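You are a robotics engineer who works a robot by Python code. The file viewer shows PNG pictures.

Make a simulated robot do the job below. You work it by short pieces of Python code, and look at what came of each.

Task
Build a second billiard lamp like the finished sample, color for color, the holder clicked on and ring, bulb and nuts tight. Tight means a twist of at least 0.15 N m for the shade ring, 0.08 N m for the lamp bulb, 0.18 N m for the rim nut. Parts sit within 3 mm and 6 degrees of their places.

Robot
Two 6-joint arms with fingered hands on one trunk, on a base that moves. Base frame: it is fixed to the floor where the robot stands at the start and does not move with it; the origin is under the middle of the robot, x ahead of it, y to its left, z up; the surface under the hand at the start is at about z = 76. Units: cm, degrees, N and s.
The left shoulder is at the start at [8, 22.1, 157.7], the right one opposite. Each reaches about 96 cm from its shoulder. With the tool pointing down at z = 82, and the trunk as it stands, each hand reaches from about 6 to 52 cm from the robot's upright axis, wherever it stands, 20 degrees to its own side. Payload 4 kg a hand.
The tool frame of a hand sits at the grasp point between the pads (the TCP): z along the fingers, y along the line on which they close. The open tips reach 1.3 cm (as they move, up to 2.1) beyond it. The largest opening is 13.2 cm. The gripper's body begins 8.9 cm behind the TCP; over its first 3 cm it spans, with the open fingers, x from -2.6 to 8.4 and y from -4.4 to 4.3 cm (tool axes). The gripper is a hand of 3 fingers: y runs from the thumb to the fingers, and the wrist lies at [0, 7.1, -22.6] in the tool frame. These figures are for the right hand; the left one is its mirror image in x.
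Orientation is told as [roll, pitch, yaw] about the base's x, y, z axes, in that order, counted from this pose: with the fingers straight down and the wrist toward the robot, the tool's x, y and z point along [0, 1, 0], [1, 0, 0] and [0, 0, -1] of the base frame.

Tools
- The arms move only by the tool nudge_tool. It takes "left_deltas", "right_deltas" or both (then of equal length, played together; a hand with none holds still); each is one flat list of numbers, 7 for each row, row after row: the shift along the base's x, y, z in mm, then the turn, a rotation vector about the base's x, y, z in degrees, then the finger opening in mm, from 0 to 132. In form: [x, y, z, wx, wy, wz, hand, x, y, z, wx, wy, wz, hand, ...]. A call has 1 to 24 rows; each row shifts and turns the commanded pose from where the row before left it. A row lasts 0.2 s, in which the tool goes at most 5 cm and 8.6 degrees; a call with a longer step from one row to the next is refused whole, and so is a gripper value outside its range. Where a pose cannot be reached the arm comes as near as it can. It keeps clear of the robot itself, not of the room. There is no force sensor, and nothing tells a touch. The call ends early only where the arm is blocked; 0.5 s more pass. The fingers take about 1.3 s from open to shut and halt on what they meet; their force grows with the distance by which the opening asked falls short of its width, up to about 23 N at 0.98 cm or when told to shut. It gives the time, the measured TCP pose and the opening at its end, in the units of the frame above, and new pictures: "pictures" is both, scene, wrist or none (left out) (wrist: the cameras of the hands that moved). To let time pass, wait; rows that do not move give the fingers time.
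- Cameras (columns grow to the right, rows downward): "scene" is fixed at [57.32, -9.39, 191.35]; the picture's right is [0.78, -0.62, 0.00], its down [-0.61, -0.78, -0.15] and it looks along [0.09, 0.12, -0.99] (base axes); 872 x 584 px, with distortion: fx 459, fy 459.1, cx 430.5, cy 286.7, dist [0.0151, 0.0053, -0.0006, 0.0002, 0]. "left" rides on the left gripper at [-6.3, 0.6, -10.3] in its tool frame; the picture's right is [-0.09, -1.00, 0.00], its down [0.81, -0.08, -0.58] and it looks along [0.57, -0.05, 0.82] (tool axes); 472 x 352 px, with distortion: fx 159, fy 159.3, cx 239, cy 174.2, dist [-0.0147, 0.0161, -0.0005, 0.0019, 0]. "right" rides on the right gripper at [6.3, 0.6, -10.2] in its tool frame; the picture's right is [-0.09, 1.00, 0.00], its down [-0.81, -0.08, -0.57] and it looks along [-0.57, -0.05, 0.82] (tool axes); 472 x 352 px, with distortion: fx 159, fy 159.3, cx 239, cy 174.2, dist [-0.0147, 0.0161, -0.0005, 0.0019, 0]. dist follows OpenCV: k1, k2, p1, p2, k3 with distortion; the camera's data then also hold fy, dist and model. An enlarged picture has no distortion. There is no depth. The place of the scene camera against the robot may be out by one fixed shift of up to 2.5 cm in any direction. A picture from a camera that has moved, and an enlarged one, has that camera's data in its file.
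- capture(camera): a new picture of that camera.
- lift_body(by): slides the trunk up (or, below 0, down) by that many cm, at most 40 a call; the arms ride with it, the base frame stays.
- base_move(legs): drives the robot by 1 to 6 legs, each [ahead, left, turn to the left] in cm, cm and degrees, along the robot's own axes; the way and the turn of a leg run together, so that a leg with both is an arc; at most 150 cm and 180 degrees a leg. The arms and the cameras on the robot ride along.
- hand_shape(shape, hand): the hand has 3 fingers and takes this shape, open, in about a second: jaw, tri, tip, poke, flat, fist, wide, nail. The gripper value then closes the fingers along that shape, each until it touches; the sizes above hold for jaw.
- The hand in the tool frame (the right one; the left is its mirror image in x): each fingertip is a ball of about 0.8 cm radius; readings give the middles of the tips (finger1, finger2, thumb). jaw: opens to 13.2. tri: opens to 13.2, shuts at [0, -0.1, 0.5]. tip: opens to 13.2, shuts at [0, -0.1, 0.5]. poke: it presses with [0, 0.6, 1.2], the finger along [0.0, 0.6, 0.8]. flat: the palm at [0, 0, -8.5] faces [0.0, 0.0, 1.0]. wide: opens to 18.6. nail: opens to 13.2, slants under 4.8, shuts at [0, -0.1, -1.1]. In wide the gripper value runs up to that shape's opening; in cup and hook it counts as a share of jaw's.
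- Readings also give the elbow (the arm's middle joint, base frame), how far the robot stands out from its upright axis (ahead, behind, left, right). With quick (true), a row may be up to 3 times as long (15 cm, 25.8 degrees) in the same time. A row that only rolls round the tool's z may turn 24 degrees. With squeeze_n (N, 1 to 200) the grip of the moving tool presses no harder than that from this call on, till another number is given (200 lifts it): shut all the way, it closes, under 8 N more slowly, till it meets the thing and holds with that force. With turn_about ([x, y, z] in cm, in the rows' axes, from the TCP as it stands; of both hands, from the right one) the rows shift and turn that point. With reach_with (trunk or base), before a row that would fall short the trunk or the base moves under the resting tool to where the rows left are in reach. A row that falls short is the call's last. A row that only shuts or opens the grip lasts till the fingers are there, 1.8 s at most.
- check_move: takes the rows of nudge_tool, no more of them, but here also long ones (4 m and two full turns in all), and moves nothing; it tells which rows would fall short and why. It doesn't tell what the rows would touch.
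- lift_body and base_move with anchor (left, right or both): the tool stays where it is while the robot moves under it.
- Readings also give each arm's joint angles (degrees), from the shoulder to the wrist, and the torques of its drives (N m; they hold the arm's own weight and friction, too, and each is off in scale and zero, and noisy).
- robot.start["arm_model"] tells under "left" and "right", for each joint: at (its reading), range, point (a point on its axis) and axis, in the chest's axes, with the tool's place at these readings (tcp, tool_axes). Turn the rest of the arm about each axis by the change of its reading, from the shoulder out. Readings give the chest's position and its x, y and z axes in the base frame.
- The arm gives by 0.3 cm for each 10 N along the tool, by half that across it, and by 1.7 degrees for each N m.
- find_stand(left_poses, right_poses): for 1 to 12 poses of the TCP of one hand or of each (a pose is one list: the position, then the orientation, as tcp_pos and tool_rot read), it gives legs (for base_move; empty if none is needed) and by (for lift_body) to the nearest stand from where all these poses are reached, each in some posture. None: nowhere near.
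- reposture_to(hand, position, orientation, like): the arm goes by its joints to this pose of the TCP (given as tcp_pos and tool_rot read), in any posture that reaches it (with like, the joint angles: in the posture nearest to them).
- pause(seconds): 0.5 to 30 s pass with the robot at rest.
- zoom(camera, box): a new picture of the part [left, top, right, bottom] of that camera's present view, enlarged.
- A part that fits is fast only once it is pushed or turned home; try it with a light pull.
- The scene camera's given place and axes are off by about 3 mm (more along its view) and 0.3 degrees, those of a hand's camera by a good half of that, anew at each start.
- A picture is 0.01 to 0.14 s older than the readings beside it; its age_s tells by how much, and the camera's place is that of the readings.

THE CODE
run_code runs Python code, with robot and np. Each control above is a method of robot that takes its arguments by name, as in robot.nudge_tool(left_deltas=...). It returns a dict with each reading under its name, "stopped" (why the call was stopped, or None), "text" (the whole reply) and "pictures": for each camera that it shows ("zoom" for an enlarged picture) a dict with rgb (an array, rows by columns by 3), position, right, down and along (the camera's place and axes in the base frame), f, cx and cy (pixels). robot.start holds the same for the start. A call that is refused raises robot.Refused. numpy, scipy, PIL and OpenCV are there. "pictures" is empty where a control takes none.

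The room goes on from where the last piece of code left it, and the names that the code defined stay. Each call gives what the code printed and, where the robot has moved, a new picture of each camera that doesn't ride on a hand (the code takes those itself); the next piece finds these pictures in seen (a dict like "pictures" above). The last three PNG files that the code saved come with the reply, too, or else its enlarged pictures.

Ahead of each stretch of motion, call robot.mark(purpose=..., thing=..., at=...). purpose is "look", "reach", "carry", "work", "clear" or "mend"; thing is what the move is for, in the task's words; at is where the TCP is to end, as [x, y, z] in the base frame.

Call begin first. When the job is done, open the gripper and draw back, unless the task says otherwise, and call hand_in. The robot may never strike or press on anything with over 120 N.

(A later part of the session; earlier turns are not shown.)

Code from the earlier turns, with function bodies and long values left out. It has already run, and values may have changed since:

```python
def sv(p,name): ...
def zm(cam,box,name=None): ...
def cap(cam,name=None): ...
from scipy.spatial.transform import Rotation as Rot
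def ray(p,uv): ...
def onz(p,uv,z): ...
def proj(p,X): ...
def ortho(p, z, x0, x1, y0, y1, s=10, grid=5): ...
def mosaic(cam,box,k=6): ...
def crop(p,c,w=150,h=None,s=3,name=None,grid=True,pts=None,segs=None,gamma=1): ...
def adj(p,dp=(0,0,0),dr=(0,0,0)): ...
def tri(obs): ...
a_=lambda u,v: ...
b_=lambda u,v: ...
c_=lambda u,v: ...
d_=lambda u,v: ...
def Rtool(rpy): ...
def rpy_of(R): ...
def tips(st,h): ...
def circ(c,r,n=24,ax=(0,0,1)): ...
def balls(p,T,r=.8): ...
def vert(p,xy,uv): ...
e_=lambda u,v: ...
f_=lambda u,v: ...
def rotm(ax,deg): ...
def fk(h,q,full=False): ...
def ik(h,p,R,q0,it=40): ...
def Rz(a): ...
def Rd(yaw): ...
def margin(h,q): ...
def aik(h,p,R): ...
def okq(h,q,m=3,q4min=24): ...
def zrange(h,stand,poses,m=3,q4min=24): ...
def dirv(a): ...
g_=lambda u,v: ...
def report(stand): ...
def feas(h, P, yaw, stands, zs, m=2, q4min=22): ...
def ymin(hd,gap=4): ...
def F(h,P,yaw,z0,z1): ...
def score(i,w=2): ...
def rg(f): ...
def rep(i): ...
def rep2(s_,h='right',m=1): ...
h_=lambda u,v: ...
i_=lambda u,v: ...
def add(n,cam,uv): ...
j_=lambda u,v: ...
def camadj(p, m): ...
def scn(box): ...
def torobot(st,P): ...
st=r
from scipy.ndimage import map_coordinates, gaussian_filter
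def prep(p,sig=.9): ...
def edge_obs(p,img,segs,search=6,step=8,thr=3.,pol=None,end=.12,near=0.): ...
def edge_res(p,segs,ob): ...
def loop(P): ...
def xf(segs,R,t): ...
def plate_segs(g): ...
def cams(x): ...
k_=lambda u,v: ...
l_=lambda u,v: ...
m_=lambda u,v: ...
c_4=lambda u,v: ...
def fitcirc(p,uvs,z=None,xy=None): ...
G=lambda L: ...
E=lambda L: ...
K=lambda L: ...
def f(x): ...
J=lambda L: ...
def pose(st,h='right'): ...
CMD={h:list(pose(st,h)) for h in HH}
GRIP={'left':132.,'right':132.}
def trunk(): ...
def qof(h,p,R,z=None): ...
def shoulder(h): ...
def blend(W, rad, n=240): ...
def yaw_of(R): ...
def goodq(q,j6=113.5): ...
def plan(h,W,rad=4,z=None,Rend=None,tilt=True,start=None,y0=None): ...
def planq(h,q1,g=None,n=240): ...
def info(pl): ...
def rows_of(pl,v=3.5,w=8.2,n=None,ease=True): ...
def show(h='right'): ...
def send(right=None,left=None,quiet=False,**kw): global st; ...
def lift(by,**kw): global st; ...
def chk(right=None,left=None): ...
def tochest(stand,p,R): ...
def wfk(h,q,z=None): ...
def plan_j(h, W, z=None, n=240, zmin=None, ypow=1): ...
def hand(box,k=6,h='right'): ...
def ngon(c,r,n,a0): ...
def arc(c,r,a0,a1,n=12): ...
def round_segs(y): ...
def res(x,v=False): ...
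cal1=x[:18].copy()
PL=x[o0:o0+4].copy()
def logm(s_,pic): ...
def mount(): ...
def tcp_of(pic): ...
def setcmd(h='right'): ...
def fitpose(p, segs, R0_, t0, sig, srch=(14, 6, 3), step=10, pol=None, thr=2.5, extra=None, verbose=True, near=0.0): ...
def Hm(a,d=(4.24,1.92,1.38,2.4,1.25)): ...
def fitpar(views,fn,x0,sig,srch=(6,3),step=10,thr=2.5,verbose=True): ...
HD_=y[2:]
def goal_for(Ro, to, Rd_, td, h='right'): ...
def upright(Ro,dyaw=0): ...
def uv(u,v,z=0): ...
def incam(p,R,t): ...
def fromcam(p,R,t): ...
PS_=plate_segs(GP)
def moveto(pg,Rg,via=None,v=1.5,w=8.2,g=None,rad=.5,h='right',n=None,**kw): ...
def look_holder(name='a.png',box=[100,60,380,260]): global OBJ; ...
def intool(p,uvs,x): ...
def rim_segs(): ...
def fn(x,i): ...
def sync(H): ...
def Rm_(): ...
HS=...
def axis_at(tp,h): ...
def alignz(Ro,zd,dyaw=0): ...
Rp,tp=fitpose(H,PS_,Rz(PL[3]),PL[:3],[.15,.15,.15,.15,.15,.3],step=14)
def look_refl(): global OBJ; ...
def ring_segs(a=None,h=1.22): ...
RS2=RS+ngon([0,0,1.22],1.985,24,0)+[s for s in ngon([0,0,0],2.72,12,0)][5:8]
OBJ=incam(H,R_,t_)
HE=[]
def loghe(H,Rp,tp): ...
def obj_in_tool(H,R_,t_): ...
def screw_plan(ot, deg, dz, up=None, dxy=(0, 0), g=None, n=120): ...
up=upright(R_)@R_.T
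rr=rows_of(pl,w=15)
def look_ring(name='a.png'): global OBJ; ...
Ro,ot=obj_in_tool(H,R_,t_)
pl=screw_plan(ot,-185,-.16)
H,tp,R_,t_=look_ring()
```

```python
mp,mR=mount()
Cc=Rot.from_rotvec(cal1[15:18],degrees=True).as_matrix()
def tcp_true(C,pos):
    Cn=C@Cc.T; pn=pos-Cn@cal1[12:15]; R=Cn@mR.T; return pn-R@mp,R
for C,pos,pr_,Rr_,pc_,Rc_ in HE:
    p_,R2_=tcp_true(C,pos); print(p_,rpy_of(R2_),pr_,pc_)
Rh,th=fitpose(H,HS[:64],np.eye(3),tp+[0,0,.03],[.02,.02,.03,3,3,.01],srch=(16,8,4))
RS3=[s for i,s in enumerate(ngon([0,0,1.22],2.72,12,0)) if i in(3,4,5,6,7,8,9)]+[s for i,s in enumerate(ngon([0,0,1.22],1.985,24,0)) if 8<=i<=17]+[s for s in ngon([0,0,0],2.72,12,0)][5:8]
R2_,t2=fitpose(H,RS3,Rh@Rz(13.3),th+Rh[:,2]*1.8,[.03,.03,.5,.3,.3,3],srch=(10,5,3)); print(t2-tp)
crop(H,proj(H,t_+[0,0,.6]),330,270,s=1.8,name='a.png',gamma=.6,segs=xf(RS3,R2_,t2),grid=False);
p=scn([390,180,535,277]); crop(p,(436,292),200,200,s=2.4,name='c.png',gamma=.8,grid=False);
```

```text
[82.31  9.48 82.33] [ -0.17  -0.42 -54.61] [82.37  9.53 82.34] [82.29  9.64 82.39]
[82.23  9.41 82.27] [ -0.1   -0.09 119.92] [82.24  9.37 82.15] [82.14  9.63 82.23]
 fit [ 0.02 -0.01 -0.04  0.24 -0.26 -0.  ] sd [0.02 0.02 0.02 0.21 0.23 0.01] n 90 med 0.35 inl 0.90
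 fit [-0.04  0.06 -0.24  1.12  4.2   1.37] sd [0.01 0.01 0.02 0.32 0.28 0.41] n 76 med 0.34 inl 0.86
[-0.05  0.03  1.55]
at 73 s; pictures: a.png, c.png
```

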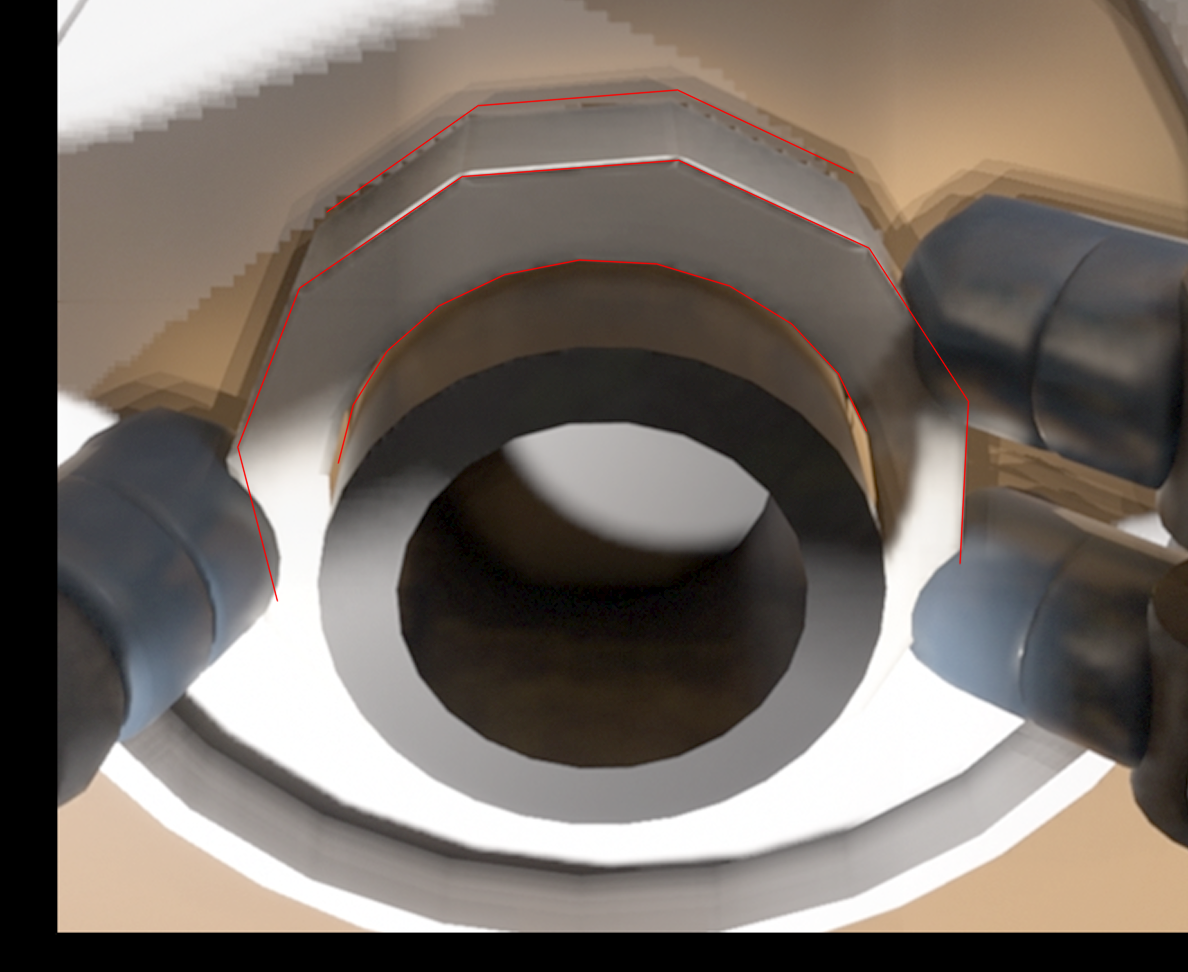

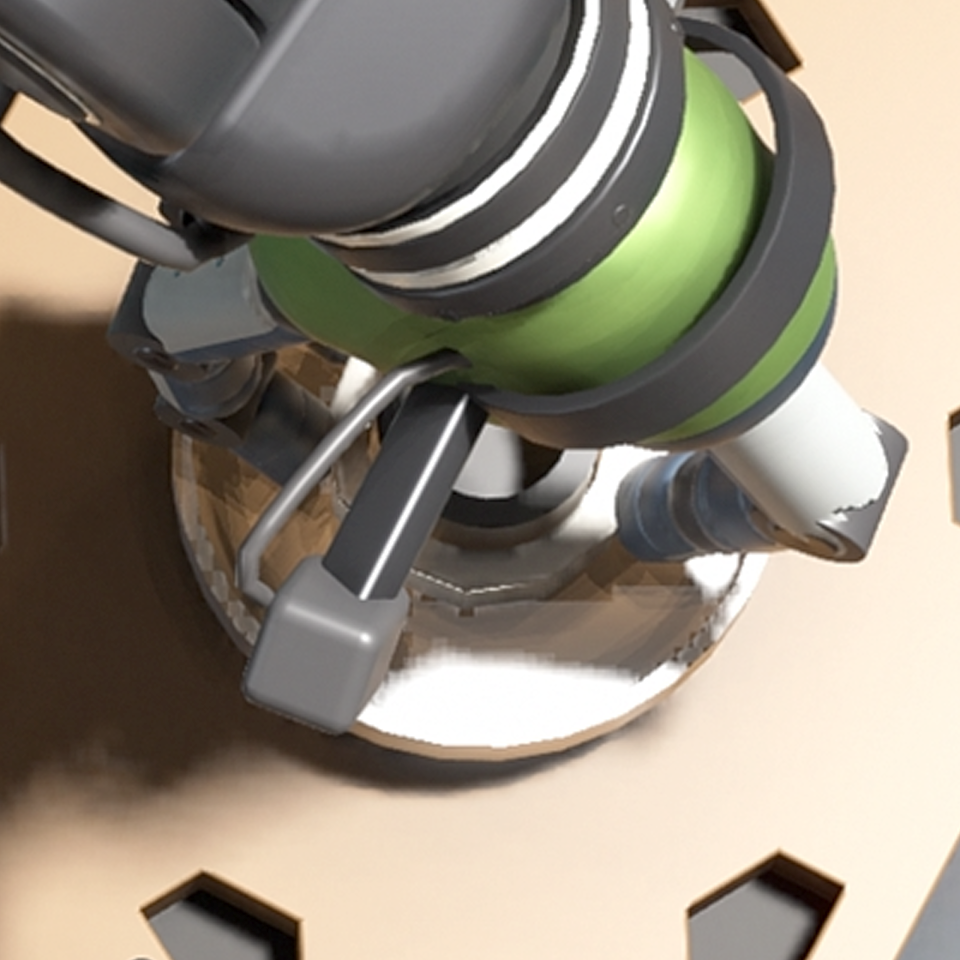

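```python
def back_plan(c,yaw1,z1,gopen,lift_=1.5,ot=np.zeros(3),n=160,gend=None):
    p0,R0_=CMD['right']; y0=yaw_of(R0_); rd=np.degrees(np.arctan2(*(p0-shoulder('right'))[[1,0]])); y0=rd+(y0-rd+180)%360-180
    e0=Rot.from_matrix(R0_@Rd(y0).T).as_rotvec(); c0=p0+R0_@ot; P=[];Rs=[]; tot=abs(yaw1-y0)
    for t in np.linspace(0,1,n):
        R=Rot.from_rotvec(e0*(1-t)).as_matrix()@Rd(y0+(yaw1-y0)*t); k=min(1,t*tot/35,(1-t)*tot/45); k=k*(2-k)
        cc=c0+(np.r_[c[:2],z1+(R@ot)[2]]-c0)*t; P.append(cc-R@ot+[0,0,lift_*k]); Rs.append(R)
    G=np.full(n,float(gopen))
    return dict(h='right',P=np.array(P),R=Rs,G=G,tilt=np.zeros(n),z=None)
# command offset: where the command must be for the true TCP to be on the plate's centre
CC=PL[:2]+np.array([-.04,.17])
pl=back_plan(CC,89.8,82.3,59,ot=np.array([-.05,0,0])); info(pl)
rr=rows_of(pl,w=21,v=1.2); print(len(rr))
send(np.r_[[[0,0,2,0,0,0,59]],rr])
PICS=[H]
H=hand([60,20,420,250],k=4); Rp,tp=fitpose(H,PS_,Rz(PL[3]),PL[:3],[.15,.15,.15,.15,.15,.5],step=14); loghe(H,Rp,tp)
H=hand([190,110,300,200],k=6); PICS.append(H)
Rh,th=fitpose(H,HS[:64],np.eye(3),tp+[0,0,.03],[.02,.02,.03,3,3,.01],srch=(16,8,4))
R_,t_=fitpose(H,RS3,Rh@Rz(-16.5),th+Rh[:,2]*1.8,[.03,.03,.5,.05,.05,3],srch=(10,5,3)); print(t_-tp)
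crop(H,proj(H,t_+[0,0,.6]),330,270,s=1.8,name='a.png',gamma=.7,segs=xf(RS3,R_,t_),grid=False);
```

```text
right out of reach 0 tilt 0 qmin [  -5.    0.   51.  -40. -115. -146.] qmax [ 14.  24.  83.  40. -43. 163.] jump 3.4
18
Traceback (most recent call last):
  File "code63", line 14, in <module>
    send(np.r_[[[0,0,2,0,0,0,59]],rr])
    ~~~~^^^^^^^^^^^^^^^^^^^^^^^^^^^^^^
  File "code30", line 74, in send
    r=robot.nudge_tool(**{h+'_deltas':[round(float(x),4) for x in a[ix].ravel()] for h,a in A.items()},**kw); st=r
Refused: row 3 steps farther than a row can; nothing moved
at 73 s; pictures: scene
```

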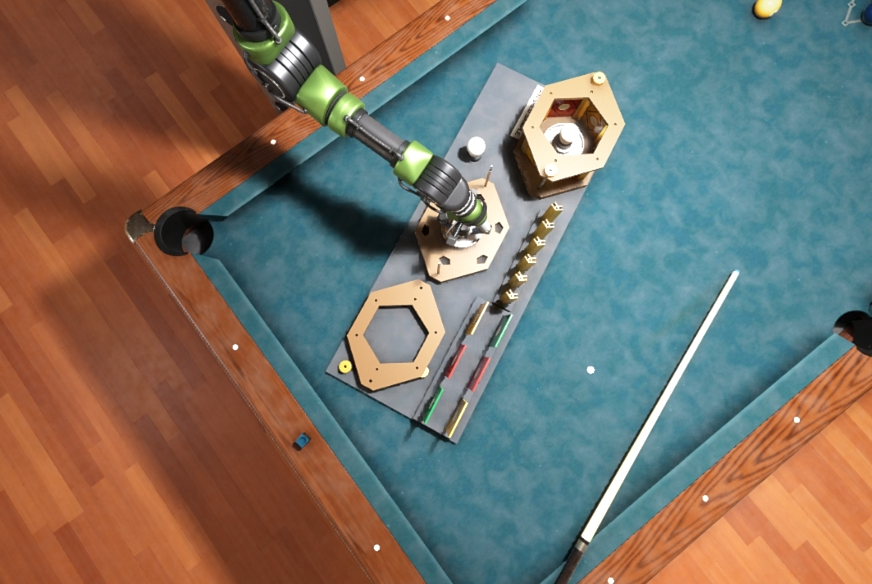

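```python
print(rr[:4])
def probe(row):
    try: robot.nudge_tool(right_deltas=list(map(float,row))+[500,0,0,0,0,0,GRIP['right']])
    except robot.Refused as e: return str(e)[:12]
for row in([0,0,0,0,0,23,35],[0,0,1,0,0,20,35],[0,0,3,0,0,20,35],[0,0,5,0,0,20,35],[0,0,9,0,0,20,35],[0,0,7,0,0,11,35],[0,0,30,0,0,11,35],[0,0,30,0,0,16,35],[30,0,0,0,0,14,35],[0,0,0,3,0,20,35],[0,0,0,1,0,20,35],[49,0,0,0,0,8.5,35],[0,0,0,0,0,23,59]):
    print(row,probe(row))
```

```text
[[ 0.05 -0.07  6.25  0.04 -0.04  8.25 59.  ]
 [ 0.14 -0.13  8.18  0.09 -0.09 19.64 59.  ]
 [ 0.18 -0.08  0.68  0.08 -0.09 19.89 59.  ]
 [ 0.19 -0.02  0.04  0.08 -0.08 19.89 59.  ]]
[0, 0, 0, 0, 0, 23, 35] row 2 steps 
[0, 0, 1, 0, 0, 20, 35] row 2 steps 
[0, 0, 3, 0, 0, 20, 35] row 1 steps 
[0, 0, 5, 0, 0, 20, 35] row 1 steps 
[0, 0, 9, 0, 0, 20, 35] row 1 steps 
[0, 0, 7, 0, 0, 11, 35] row 1 steps 
[0, 0, 30, 0, 0, 11, 35] row 1 steps 
[0, 0, 30, 0, 0, 16, 35] row 1 steps 
[30, 0, 0, 0, 0, 14, 35] row 1 steps 
[0, 0, 0, 3, 0, 20, 35] row 2 steps 
[0, 0, 0, 1, 0, 20, 35] row 2 steps 
[49, 0, 0, 0, 0, 8.5, 35] row 2 steps 
[0, 0, 0, 0, 0, 23, 59] row 2 steps
at 73 s; pictures: scene
```

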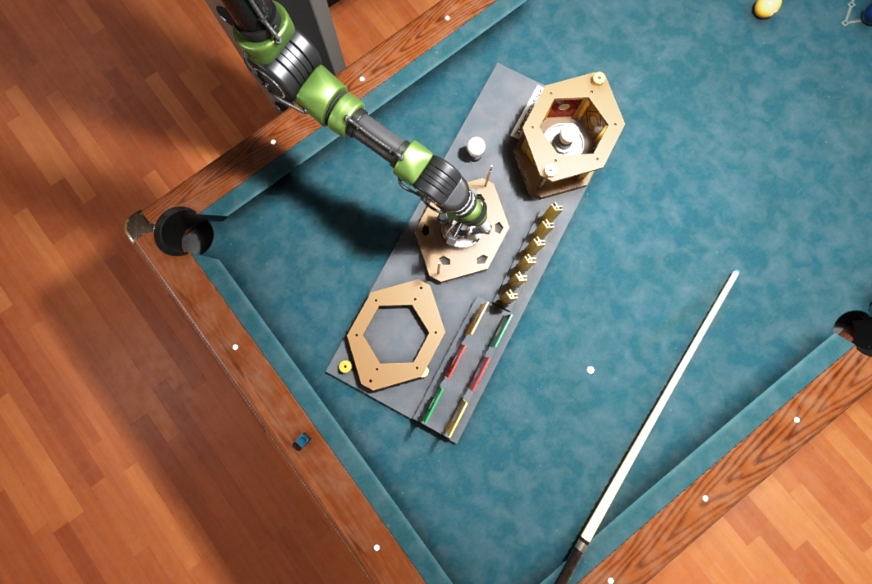

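```python
def unwrap_yaw(h='right'):
    p0,R0_=CMD[h]; y0=yaw_of(R0_); rd=np.degrees(np.arctan2(*(p0-shoulder(h))[[1,0]])); return rd+(y0-rd+180)%360-180
def back_rows(c,yaw1,z1,gopen,lift_=1.1,ot=np.zeros(3),w=21):
    p0,R0_=CMD['right']; y0=unwrap_yaw(); e0=Rot.from_matrix(R0_@Rd(y0).T).as_rotvec(); tot=yaw1-y0
    m=int(np.ceil((tot-20)/w)); ys=np.r_[0,0,8+(tot-20)*np.arange(m+1)/m,tot-4,tot]
    zt=max(p0[2],z1)+lift_; zs=np.r_[p0[2],p0[2]+.15,np.full(m+1,zt),z1+.3,z1]
    c0=(p0+R0_@ot)[:2]; P=[];Rs=[]
    for yy,zz in zip(ys,zs):
        t=yy/tot; R=Rot.from_rotvec(e0*(1-t)).as_matrix()@Rd(y0+yy); Rs.append(R); P.append(np.r_[c0+(c[:2]-c0)*t-(R@ot)[:2],zz])
    Rk=Rot.from_matrix(np.array(Rs)); return np.c_[np.diff(np.array(P),axis=0)*10,(Rk[1:]*Rk[:-1].inv()).as_rotvec(degrees=True),np.full(len(P)-1,gopen)]
rr=back_rows(CC,89.8,82.3,59,ot=np.array([-.05,0,0])); print(len(rr)); chk(rr)
send(rr)
PICS=[H]
def look_ring2(yaw,h0=1.8,name='a.png'):
    H=hand([60,20,420,250],k=4); Rp,tp=fitpose(H,PS_,Rz(PL[3]),PL[:3],[.15,.15,.15,.15,.15,.5],step=14); loghe(H,Rp,tp)
    H=hand([190,110,300,200],k=6); PICS.append(H)
    Rh,th=fitpose(H,HS[:64],np.eye(3),tp+[0,0,.03],[.02,.02,.03,3,3,.01],srch=(16,8,4))
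    R_,t_=fitpose(H,RS3,Rh@Rz(yaw),th+Rh[:,2]*h0,[.03,.03,.5,.05,.05,5],srch=(12,5,3)); print('ring',t_-tp,'yaw %.1f'%np.degrees(np.arctan2(R_[1,0],R_[0,0])),'tcp',tcp_true(*HE[-1][:2])[0])
    crop(H,proj(H,t_+[0,0,.6]),330,270,s=1.8,name=name,gamma=.7,segs=xf(RS3,R_,t_),grid=False)
    return H,tp,R_,t_
H,tp,R_,t_=look_ring2(-16.5)
```

```text
19
every row is in reach
t 77.3 right [82.11  9.43 82.11] [0.4, -0.1, 89.8] w 5.92 | dev [-0.05 -0.2  -0.19] [0.1 0.4 0. ] | trunk 151.23 q [   1.3    1.1   80.   -21.4  -45.7 -146.4] tq [-1.16  9.02  8.02  0.24  0.43  0.01]
 fit [ 0.09  0.02  0.03 -0.   -0.02 -0.04] sd [0.   0.01 0.   0.05 0.03 0.03] n 172 med 0.27 inl 0.97
 fit [ 0.01  0.   -0.07  0.31 -0.43 -0.  ] sd [0.02 0.01 0.01 0.18 0.17 0.01] n 87 med 0.34 inl 0.90
 fit [ 0.05  0.01 -0.04  0.01 -0.    1.99] sd [0.01 0.   0.02 0.05 0.05 0.41] n 83 med 0.57 inl 0.90
ring [ 0.04 -0.02  1.72] yaw -14.5 tcp [82.11  9.52 82.1 ]
at 77 s; pictures: scene, a.png
```

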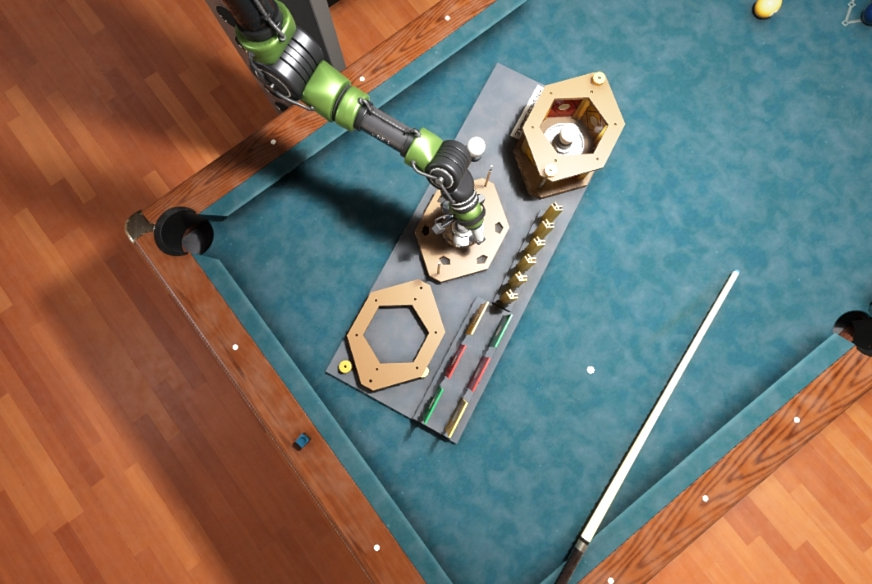

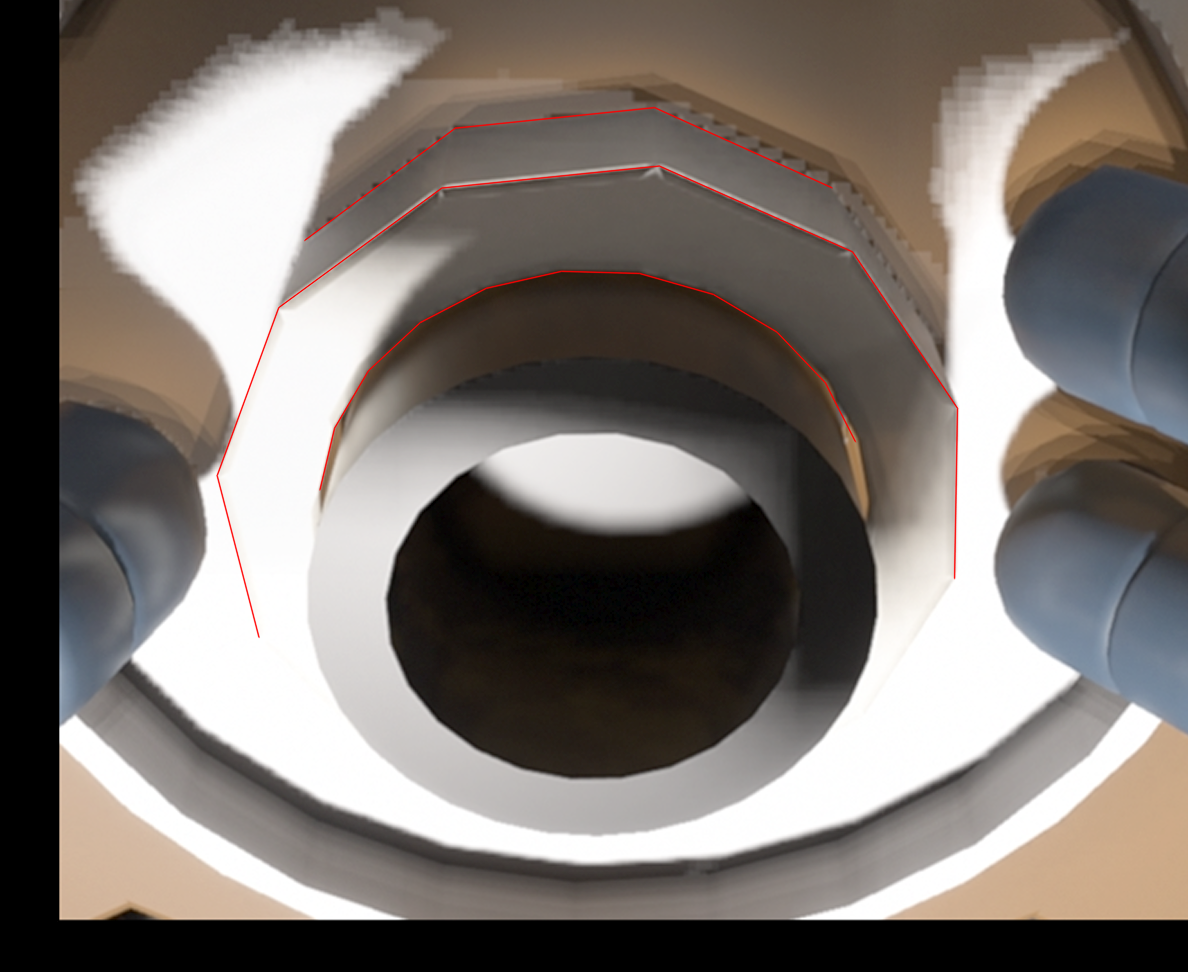

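```python
send([[1.0,-.3,.8,0,0,0,50],[0,0,0,0,0,0,35]],squeeze_n=9,quiet=True)
ot=np.array([-.05,0,1.5])
pl=screw_plan(ot,-190,-.12); send(rows_of(pl,w=15))
ryaw=-14.5-190
H,tp,R_,t_=look_ring2(ryaw,1.6)
```

```text
t 81.9 right [82.41  9.39 82.08] [-0.3, 0.0, -100.3] w 4.6 | dev [ 0.05 -0.2  -0.18] [ 0.05  0.3  -0.1 ] | trunk 151.28 q [   8.8   24.6   47.9   17.3 -108.5   26.4] tq [-0.35 16.13  7.12  0.44 -0.22  0.13]
 fit [ 0.02 -0.15  0.12 -0.04  0.03 -0.09] sd [0.   0.   0.   0.05 0.03 0.03] n 176 med 0.31 inl 0.99
 fit [-0.01  0.   -0.07  0.28  0.24 -0.  ] sd [0.02 0.01 0.01 0.2  0.19 0.01] n 85 med 0.50 inl 0.98
 fit [ 0.05  0.01  0.09  0.   -0.96  0.36] sd [0.01 0.   0.02 0.05 0.2  0.32] n 95 med 0.23 inl 0.95
ring [-0.05  0.01  1.65] yaw 155.9 tcp [82.31  9.46 82.05]
at 82 s; pictures: scene, a.png
```

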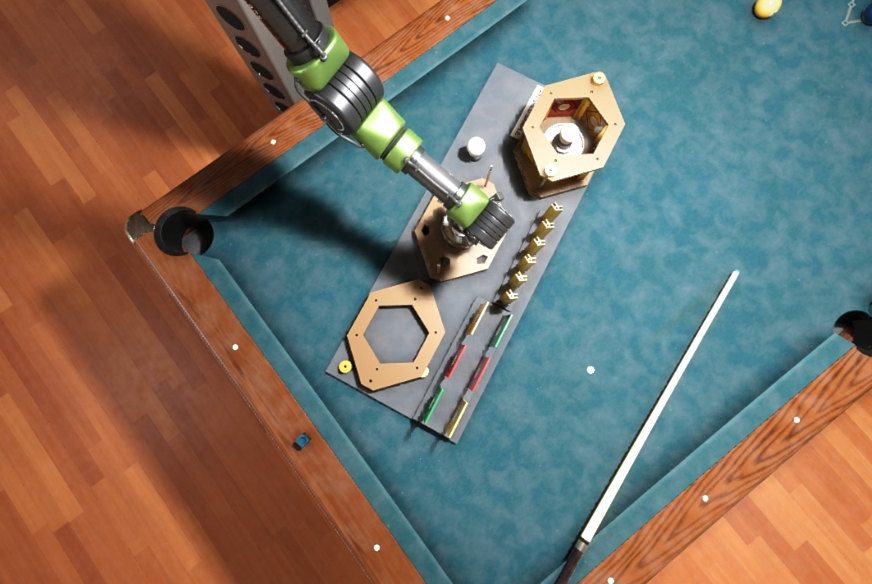

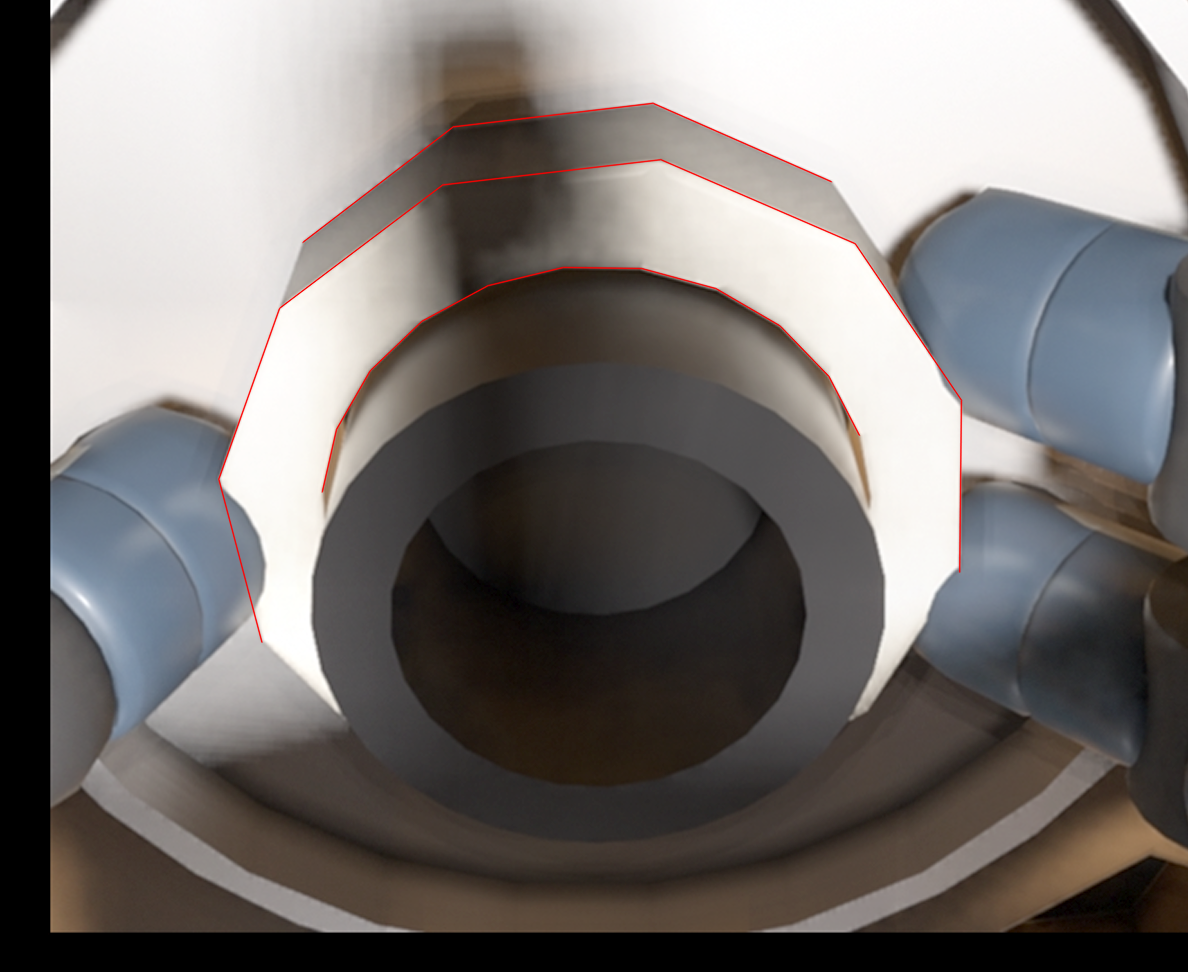

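```python
ryaw=155.9
for step in(-40,-25,-25,-25,-24):
    pl=screw_plan(ot,step,-.01); send(rows_of(pl,w=13,ease=False))
    H,tp,R_,t_=look_ring2(ryaw+step,1.55)
    yy=np.degrees(np.arctan2(R_[1,0],R_[0,0])); slip=(yy-ryaw-step+180)%360-180; ryaw=yy
    tyaw=rpy_of(tcp_true(*HE[-1][:2])[1])[2]-st['right_tool_rot'][2]
    print('slip %.1f'%slip,'plate turn %.1f'%tyaw)
    if abs(slip)>2.5 or abs(tyaw)>1: break
```

```text
t 83.1 right [82.44  9.35 82.04] [-0.4, -0.1, -140.6] w 4.6 | dev [ 0.1  -0.21 -0.21] [ 0.24  0.33 -0.4 ] | trunk 151.28 q [ 12.8  17.7  58.4  34.7 -96.1  60. ] tq [-0.56 14.05  6.96  0.77  0.01  0.08]
 fit [ 0.11 -0.06  0.1  -0.09 -0.04 -0.06] sd [0.01 0.   0.   0.04 0.04 0.02] n 181 med 0.37 inl 0.97
 fit [-0.    0.01 -0.06  0.27  0.02 -0.  ] sd [0.01 0.02 0.01 0.17 0.17 0.01] n 89 med 0.37 inl 0.99
 fit [ 0.05  0.01  0.11  0.01 -0.98 -0.3 ] sd [0.01 0.   0.02 0.05 0.2  0.32] n 97 med 0.33 inl 0.99
ring [-0.03  0.04  1.63] yaw 115.6 tcp [82.31  9.42 82.02]
slip -0.3 plate turn 0.2
t 84.1 right [82.42  9.5  81.91] [-0.3, -0.3, -165.4] w 4.61 | dev [ 0.1  -0.05 -0.33] [ 0.21  0.37 -0.2 ] | trunk 151.28 q [ 13.9  12.2  66.2  40.  -83.6  79.7] tq [-1.13 12.52  7.33  0.95 -0.03  0.08]
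 fit [ 0.03 -0.03  0.18  0.01 -0.16 -0.04] sd [0.01 0.   0.   0.04 0.04 0.02] n 162 med 0.41 inl 0.99
 fit [-0.   -0.   -0.06  0.21  0.14 -0.  ] sd [0.01 0.02 0.01 0.16 0.2  0.01] n 87 med 0.47 inl 0.90
 fit [ 0.03  0.    0.09  0.01 -0.02 -0.11] sd [0.01 0.   0.02 0.06 0.06 0.48] n 93 med 0.58 inl 0.92
ring [-0.01  0.02  1.6 ] yaw 90.5 tcp [82.32  9.41 82.03]
slip -0.1 plate turn 0.1
t 85.0 right [82.4   9.46 81.88] [-0.2, 0.0, 169.4] w 4.62 | dev [ 0.1  -0.09 -0.35] [ 0.2  -0.04 -0.4 ] | trunk 151.15 q [ 13.4   7.1  72.7  40.1 -68.2 100.3] tq [-1.97 10.79  7.44  0.79  0.2   0.08]
 fit [ 0.15 -0.08 -0.06  0.15 -0.12  0.07] sd [0.01 0.01 0.01 0.08 0.05 0.04] n 143 med 0.70 inl 0.74
 fit [ 0.01 -0.01 -0.05  0.36  0.13 -0.  ] sd [0.02 0.02 0.01 0.19 0.21 0.01] n 88 med 0.37 inl 0.81
 fit [ 0.03  0.    0.07  0.01 -0.01  0.26] sd [0.01 0.   0.02 0.05 0.05 0.4 ] n 92 med 0.51 inl 0.95
ring [0.02 0.   1.6 ] yaw 65.8 tcp [82.31  9.36 82.03]
slip 0.3 plate turn 0.0
t 85.9 right [82.39  9.45 82.11] [-0.1, 0.0, 144.6] w 4.62 | dev [ 0.11 -0.11 -0.11] [ 0.08 -0.06 -0.2 ] | trunk 151.15 q [ 10.9   2.9  77.8  32.1 -52.8 125.7] tq [-1.57  9.99  7.88  0.76  0.15  0.13]
 fit [-0.01 -0.05  0.15  0.01 -0.03 -0.01] sd [0.   0.01 0.01 0.07 0.04 0.04] n 175 med 0.57 inl 0.79
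 fit [ 0.03  0.   -0.06  0.12 -0.22 -0.  ] sd [0.02 0.02 0.01 0.16 0.24 0.01] n 89 med 0.29 inl 0.88
 fit [ 0.02  0.01  0.07  0.02 -0.02  0.39] sd [0.01 0.   0.02 0.07 0.06 0.45] n 87 med 0.64 inl 0.90
ring [0.04 0.02 1.59] yaw 41.1 tcp [82.27  9.37 82.04]
slip 0.4 plate turn 0.2
t 86.9 right [82.36  9.45 82.1 ] [-0.1, -0.2, 120.8] w 4.62 | dev [ 0.09 -0.12 -0.11] [ 0.22  0.02 -0.  ] | trunk 151.21 q [  7.    0.9  80.2  12.5 -42.5 160.6] tq [-2.47  8.55  7.82  0.68  0.05  0.27]
 fit [ 0.07 -0.12  0.13  0.05 -0.09 -0.07] sd [0.   0.01 0.   0.09 0.04 0.05] n 156 med 0.41 inl 0.81
 fit [ 0.03 -0.01 -0.05  0.21 -0.2  -0.  ] sd [0.02 0.01 0.01 0.18 0.23 0.01] n 93 med 0.31 inl 0.87
 fit [-0.09  0.01 -0.05  0.    4.28  0.02] sd [0.01 0.   0.02 0.05 0.28 0.41] n 83 med 0.38 inl 0.86
ring [-0.06 -0.03  1.48] yaw 17.2 tcp [82.27  9.38 82.02]
slip 0.0 plate turn 0.1
at 87 s; pictures: scene, a.png
```

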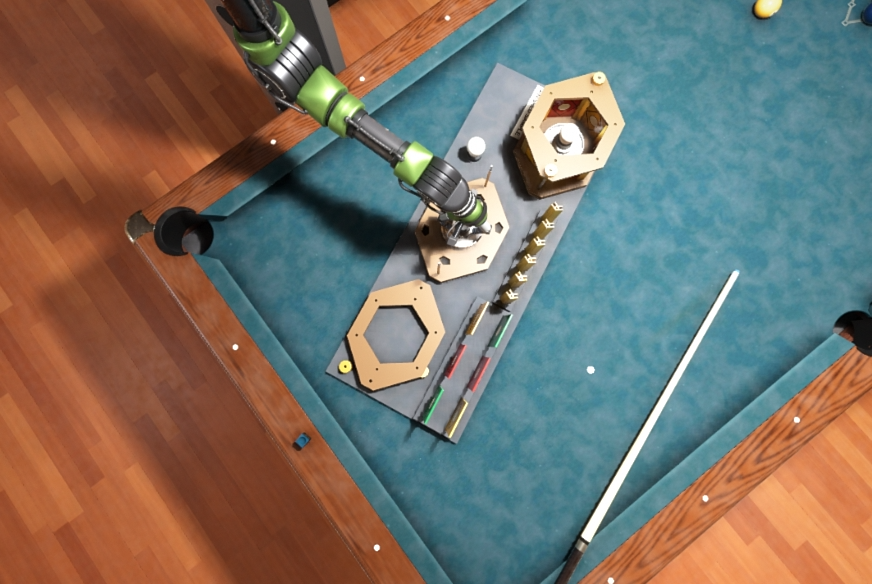

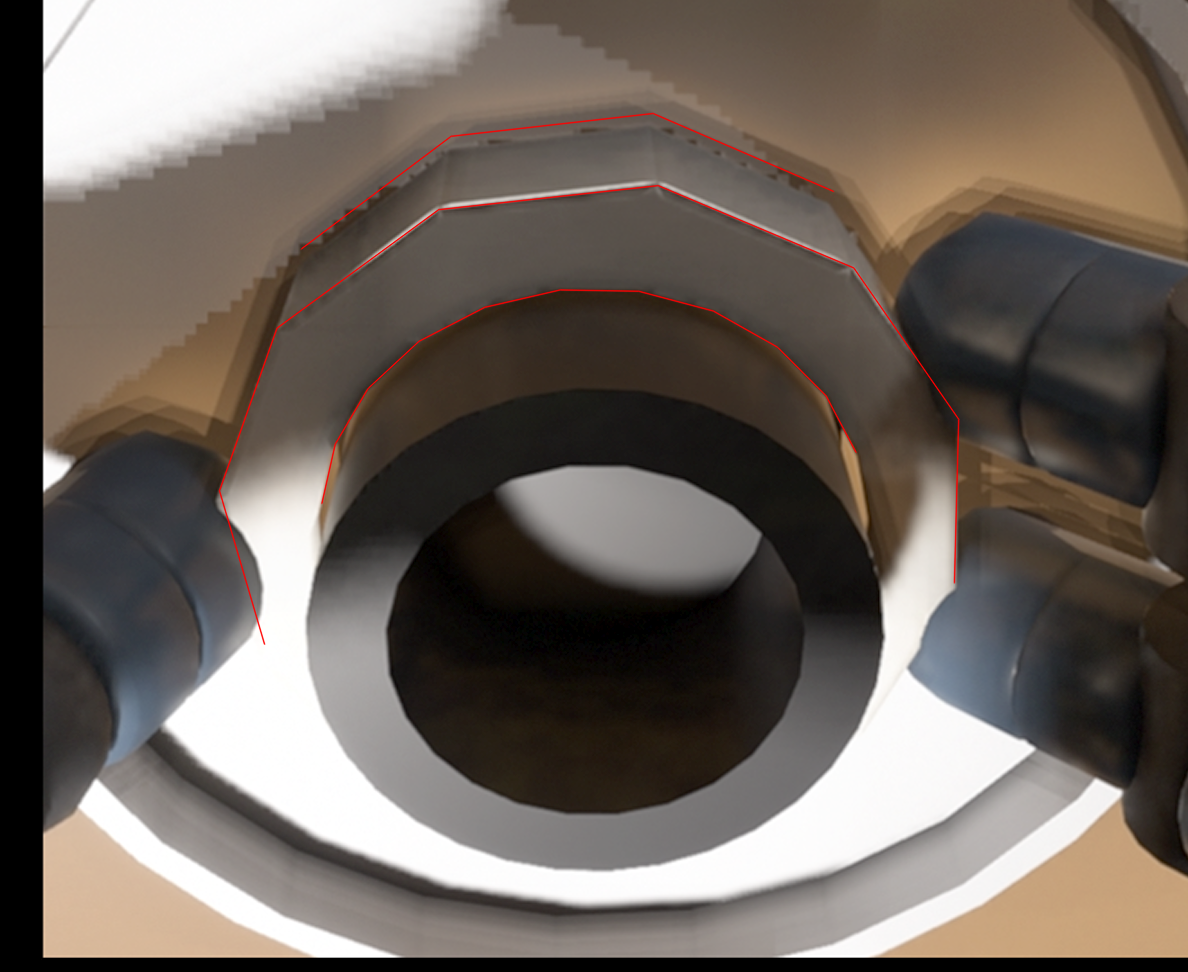

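```python
def facet_phase(H,c,r,ns=(16,20,24,28,32),a0=0,a1=360):
    ang=np.radians(np.arange(a0,a1,1.5)); img=prep(H); rs=np.linspace(r-.15,r+.15,61); out=[]
    for a in ang:
        P=c+np.outer(rs,[np.cos(a),np.sin(a),0]); u=proj(H,P); v=np.array([map_coordinates(img[k],[u[:,1],u[:,0]],order=1) for k in range(3)])
        g=np.abs(np.diff(v.mean(0)))**3; out.append(((rs[1:]+rs[:-1])/2*g).sum()/g.sum() if np.abs(np.diff(v.mean(0))).max()>1.5 else np.nan)
    out=np.array(out); ok=~np.isnan(out); A=np.array([np.ones_like(ang)]+[f(k*ang) for k in(1,2,3) for f in(np.cos,np.sin)]).T
    e=out[ok]-A[ok]@np.linalg.lstsq(A[ok],out[ok],rcond=None)[0]; e=np.clip(e,-.02,.02)
    return {n:(round(abs(z)*2e3,1),round(np.degrees(np.angle(z))/n%(360/n),1)) for n in ns for z in[(e*np.exp(1j*n*ang[ok])).mean()]}
for Hh in PICS:
    Rh,th=fitpose(Hh,HS[:64],np.eye(3),PL[:3]+[0,0,.1],[.2,.2,.2,.3,.3,.01],srch=(20,8,4),verbose=False)
    print('%.0f'%yaw_of(tcp_of(Hh)[1]),facet_phase(Hh,th+Rh[:,2]*HD_[0],HD_[2],ns=(20,24,28)))
```

```text
120 {20: (np.float64(0.9), np.float64(14.9)), 24: (np.float64(4.4), np.float64(3.5)), 28: (np.float64(0.6), np.float64(2.8))}
90 {20: (np.float64(0.8), np.float64(14.7)), 24: (np.float64(4.6), np.float64(3.0)), 28: (np.float64(0.6), np.float64(5.7))}
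-100 {20: (np.float64(0.5), np.float64(13.4)), 24: (np.float64(4.6), np.float64(2.6)), 28: (np.float64(0.2), np.float64(4.1))}
-141 {20: (np.float64(0.2), np.float64(5.3)), 24: (np.float64(4.7), np.float64(2.7)), 28: (np.float64(0.4), np.float64(1.4))}
-165 {20: (np.float64(0.5), np.float64(16.4)), 24: (np.float64(4.6), np.float64(2.7)), 28: (np.float64(0.6), np.float64(6.1))}
169 {20: (np.float64(0.9), np.float64(9.5)), 24: (np.float64(4.1), np.float64(2.0)), 28: (np.float64(0.9), np.float64(12.0))}
145 {20: (np.float64(2.7), np.float64(8.3)), 24: (np.float64(3.3), np.float64(3.3)), 28: (np.float64(2.5), np.float64(5.1))}
121 {20: (np.float64(0.5), np.float64(0.1)), 24: (np.float64(4.2), np.float64(2.4)), 28: (np.float64(0.7), np.float64(5.5))}
at 87 s; pictures: none, as the robot has not moved
```

```python
CC=PL[:2]+np.array([-.05,.14])
rr=back_rows(CC,90.8,82.3,59,ot=np.array([-.05,0,0]))
send(np.r_[rr,[[0,0,0,0,0,0,50],[0,0,0,0,0,0,35]]],squeeze_n=9)
ryaw=17.2+330
def snug(steps,look,ot,dz=-.01):
    global ryaw,H,tp,R_,t_
    for step in steps:
        pl=screw_plan(ot,step,dz*abs(step)/25); send(rows_of(pl,w=13,ease=False))
        H,tp,R_,t_=look(ryaw+step)
        yy=np.degrees(np.arctan2(R_[1,0],R_[0,0])); slip=(yy-ryaw-step+180)%360-180; ryaw=yy
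        tyaw=(rpy_of(tcp_true(*HE[-1][:2])[1])[2]-st['right_tool_rot'][2]+180)%360-180
        print('slip %.1f'%slip,'plate turn %.1f'%tyaw)
        if abs(slip)>2.5 or abs(tyaw)>1: break
snug([-25]*8,lambda y:look_ring2(y,1.55),ot)
```

```text
t 92.2 right [82.2   9.38 81.98] [0.2, -0.1, 90.5] w 4.7 | dev [ 0.05 -0.22 -0.32] [ 0.1  0.2 -0.3] | trunk 151.21 q [   1.5    1.2   79.8  -20.5  -45.1 -147.7] tq [-0.98  9.49  7.89  0.15  0.34 -0.01]
t 93.1 right [82.17  9.43 81.98] [0.1, -0.2, 65.7] w 4.67 | dev [ 0.01 -0.19 -0.31] [ 0.22  0.01 -0.1 ] | trunk 151.11 q [  -1.9    4.    76.6  -35.6  -58.4 -116. ] tq [-1.68 11.48  7.8  -0.16  0.24  0.18]
 fit [ 0.06 -0.11  0.05 -0.03  0.05 -0.05] sd [0.01 0.   0.   0.05 0.04 0.03] n 155 med 0.23 inl 1.00
 fit [-0.   -0.   -0.06 -0.24 -0.13 -0.  ] sd [0.02 0.01 0.01 0.18 0.17 0.01] n 84 med 0.32 inl 0.93
 fit [ 0.03  0.01  0.04 -0.   -0.    0.58] sd [0.01 0.   0.02 0.05 0.05 0.46] n 83 med 0.47 inl 0.88
ring [ 0.02 -0.01  1.56] yaw -37.2 tcp [82.11  9.45 82.05]
slip 0.6 plate turn 0.1
t 94.0 right [82.12  9.44 81.98] [0.0, 0.1, 40.6] w 4.66 | dev [-0.05 -0.2  -0.3 ] [-0.07  0.08 -0.2 ] | trunk 151.11 q [ -4.    8.3  71.2 -40.9 -74.2 -92.1] tq [-2.42 11.8   7.17  0.16 -0.03  0.19]
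 fit [ 0.04 -0.13 -0.06  0.1  -0.06 -0.09] sd [0.01 0.   0.   0.05 0.04 0.02] n 171 med 0.34 inl 0.92
 fit [-0.   -0.   -0.07 -0.18  0.49 -0.  ] sd [0.01 0.02 0.01 0.17 0.17 0.01] n 85 med 0.35 inl 0.92
 fit [ 0.04  0.01  0.03 -0.    0.   -0.01] sd [0.01 0.   0.02 0.05 0.05 0.36] n 89 med 0.41 inl 0.97
ring [ 0.04 -0.02  1.54] yaw -62.2 tcp [82.17  9.53 82.03]
slip -0.0 plate turn 0.1
t 94.9 right [82.14  9.49 81.97] [-0.2, 0.1, 15.8] w 4.63 | dev [-0.05 -0.16 -0.3 ] [-0.22  0.04  0.  ] | trunk 151.11 q [ -4.   13.5  64.3 -38.8 -88.5 -72.2] tq [-1.15 13.77  7.32 -0.05 -0.21  0.15]
 fit [-0.1  -0.08  0.08 -0.03 -0.06 -0.4 ] sd [0.01 0.01 0.   0.06 0.04 0.03] n 177 med 0.56 inl 0.84
 fit [ 0.02  0.   -0.06 -0.27  0.52 -0.  ] sd [0.02 0.02 0.01 0.16 0.23 0.01] n 88 med 0.33 inl 0.88
 fit [ 0.03  0.01  0.01 -0.01 -0.01  0.21] sd [0.01 0.   0.02 0.05 0.05 0.49] n 88 med 0.74 inl 0.78
ring [ 0.05 -0.01  1.53] yaw -87.0 tcp [82.22  9.59 82.04]
slip 0.2 plate turn 0.3
t 95.9 right [82.25  9.46 82.03] [-0.2, -0.1, -9.4] w 4.64 | dev [ 0.04 -0.19 -0.23] [-0.21 -0.07 -0.2 ] | trunk 151.11 q [  -2.5   19.    56.4  -31.7 -100.   -52. ] tq [-0.87 16.38  7.19 -0.15  0.05  0.33]
 fit [-0.08 -0.09  0.02 -0.16  0.14  0.03] sd [0.01 0.01 0.   0.08 0.05 0.04] n 152 med 0.46 inl 0.89
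 fit [ 0.01 -0.03 -0.07  0.2   0.46 -0.  ] sd [0.01 0.03 0.02 0.24 0.19 0.01] n 81 med 0.26 inl 0.94
 fit [ 0.02  0.    0.01 -0.   -0.02  0.26] sd [0.01 0.01 0.03 0.05 0.06 0.65] n 87 med 0.94 inl 0.78
ring [ 0.02 -0.06  1.53] yaw -111.8 tcp [82.26  9.53 82.04]
slip 0.3 plate turn 0.0
t 96.9 right [82.29  9.45 82.02] [0.0, 0.1, -34.3] w 4.64 | dev [ 0.06 -0.19 -0.23] [ 0.06  0.08 -0.1 ] | trunk 151.11 q [   0.1   23.6   49.3  -20.5 -107.3  -31.1] tq [ 0.3  18.05  7.39 -0.46  0.11  0.49]
 fit [ 0.1   0.02  0.08  0.09  0.05 -0.02] sd [0.01 0.01 0.   0.07 0.04 0.03] n 183 med 0.47 inl 0.83
 fit [ 0.   -0.   -0.06  0.75  0.47 -0.  ] sd [0.01 0.02 0.01 0.17 0.18 0.01] n 84 med 0.34 inl 0.96
 fit [ 0.03  0.01  0.03  0.   -0.86 -0.02] sd [0.01 0.   0.02 0.05 0.2  0.34] n 90 med 0.33 inl 0.96
ring [-0.   -0.05  1.55] yaw -136.8 tcp [82.3   9.51 82.03]
slip -0.0 plate turn 0.1
t 97.7 right [82.41  9.39 81.93] [-0.3, 0.3, -59.1] w 4.64 | dev [ 0.17 -0.23 -0.31] [0.1  0.41 0.1 ] | trunk 151.11 q [   3.2   26.7   44.3   -6.7 -110.4   -9.4] tq [-0.14 18.07  6.48 -0.19  0.32  0.4 ]
 fit [-0.01 -0.01  0.1  -0.   -0.08 -0.04] sd [0.   0.01 0.   0.07 0.04 0.03] n 149 med 0.32 inl 0.95
 fit [-0.    0.   -0.06  0.5   0.01 -0.  ] sd [0.02 0.01 0.01 0.19 0.16 0.01] n 84 med 0.40 inl 0.98
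 fit [ 0.05  0.   -0.01 -0.01 -0.93 -0.07] sd [0.01 0.   0.02 0.05 0.19 0.32] n 92 med 0.31 inl 1.00
ring [-0.05 -0.03  1.51] yaw -161.8 tcp [82.33  9.47 81.96]
slip -0.1 plate turn 0.1
t 98.6 right [82.43  9.35 81.92] [-0.3, 0.0, -84.0] w 4.62 | dev [ 0.18 -0.25 -0.31] [-0.03  0.3   0.2 ] | trunk 151.11 q [   6.6   26.5   44.5    8.  -110.1   12.2] tq [ 0.29 17.56  7.21  0.04  0.27  0.27]
 fit [ 0.08  0.08  0.13 -0.02 -0.03 -0.01] sd [0.   0.01 0.   0.05 0.04 0.03] n 170 med 0.37 inl 0.96
 fit [-0.    0.   -0.07  0.6  -0.14 -0.  ] sd [0.02 0.01 0.01 0.19 0.15 0.01] n 87 med 0.36 inl 1.00
 fit [ 0.05  0.01 -0.03 -0.   -0.88  0.2 ] sd [0.01 0.   0.02 0.05 0.19 0.31] n 93 med 0.20 inl 0.97
ring [-0.06 -0.02  1.48] yaw 173.4 tcp [82.34  9.42 81.94]
slip 0.2 plate turn 0.1
t 99.6 right [82.45  9.5  81.91] [-0.5, 0.0, -109.2] w 4.62 | dev [ 0.2  -0.08 -0.31] [ 0.16  0.47 -0.  ] | trunk 151.11 q [   9.8   23.8   48.9   21.8 -106.3   34.1] tq [ 0.07 15.85  6.94  0.33  0.17  0.17]
 fit [ 0.09 -0.15  0.03  0.04 -0.14  0.01] sd [0.   0.   0.   0.05 0.04 0.03] n 159 med 0.35 inl 0.97
 fit [-0.    0.   -0.06  0.54 -0.28 -0.  ] sd [0.02 0.01 0.01 0.18 0.16 0.01] n 85 med 0.41 inl 0.98
 fit [ 0.05  0.01 -0.06  0.   -0.87 -0.35] sd [0.01 0.   0.02 0.05 0.2  0.35] n 92 med 0.25 inl 0.93
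ring [-0.05  0.01  1.46] yaw 148.0 tcp [82.34  9.39 81.95]
slip -0.3 plate turn -0.0
at 100 s; pictures: scene, a.png
```

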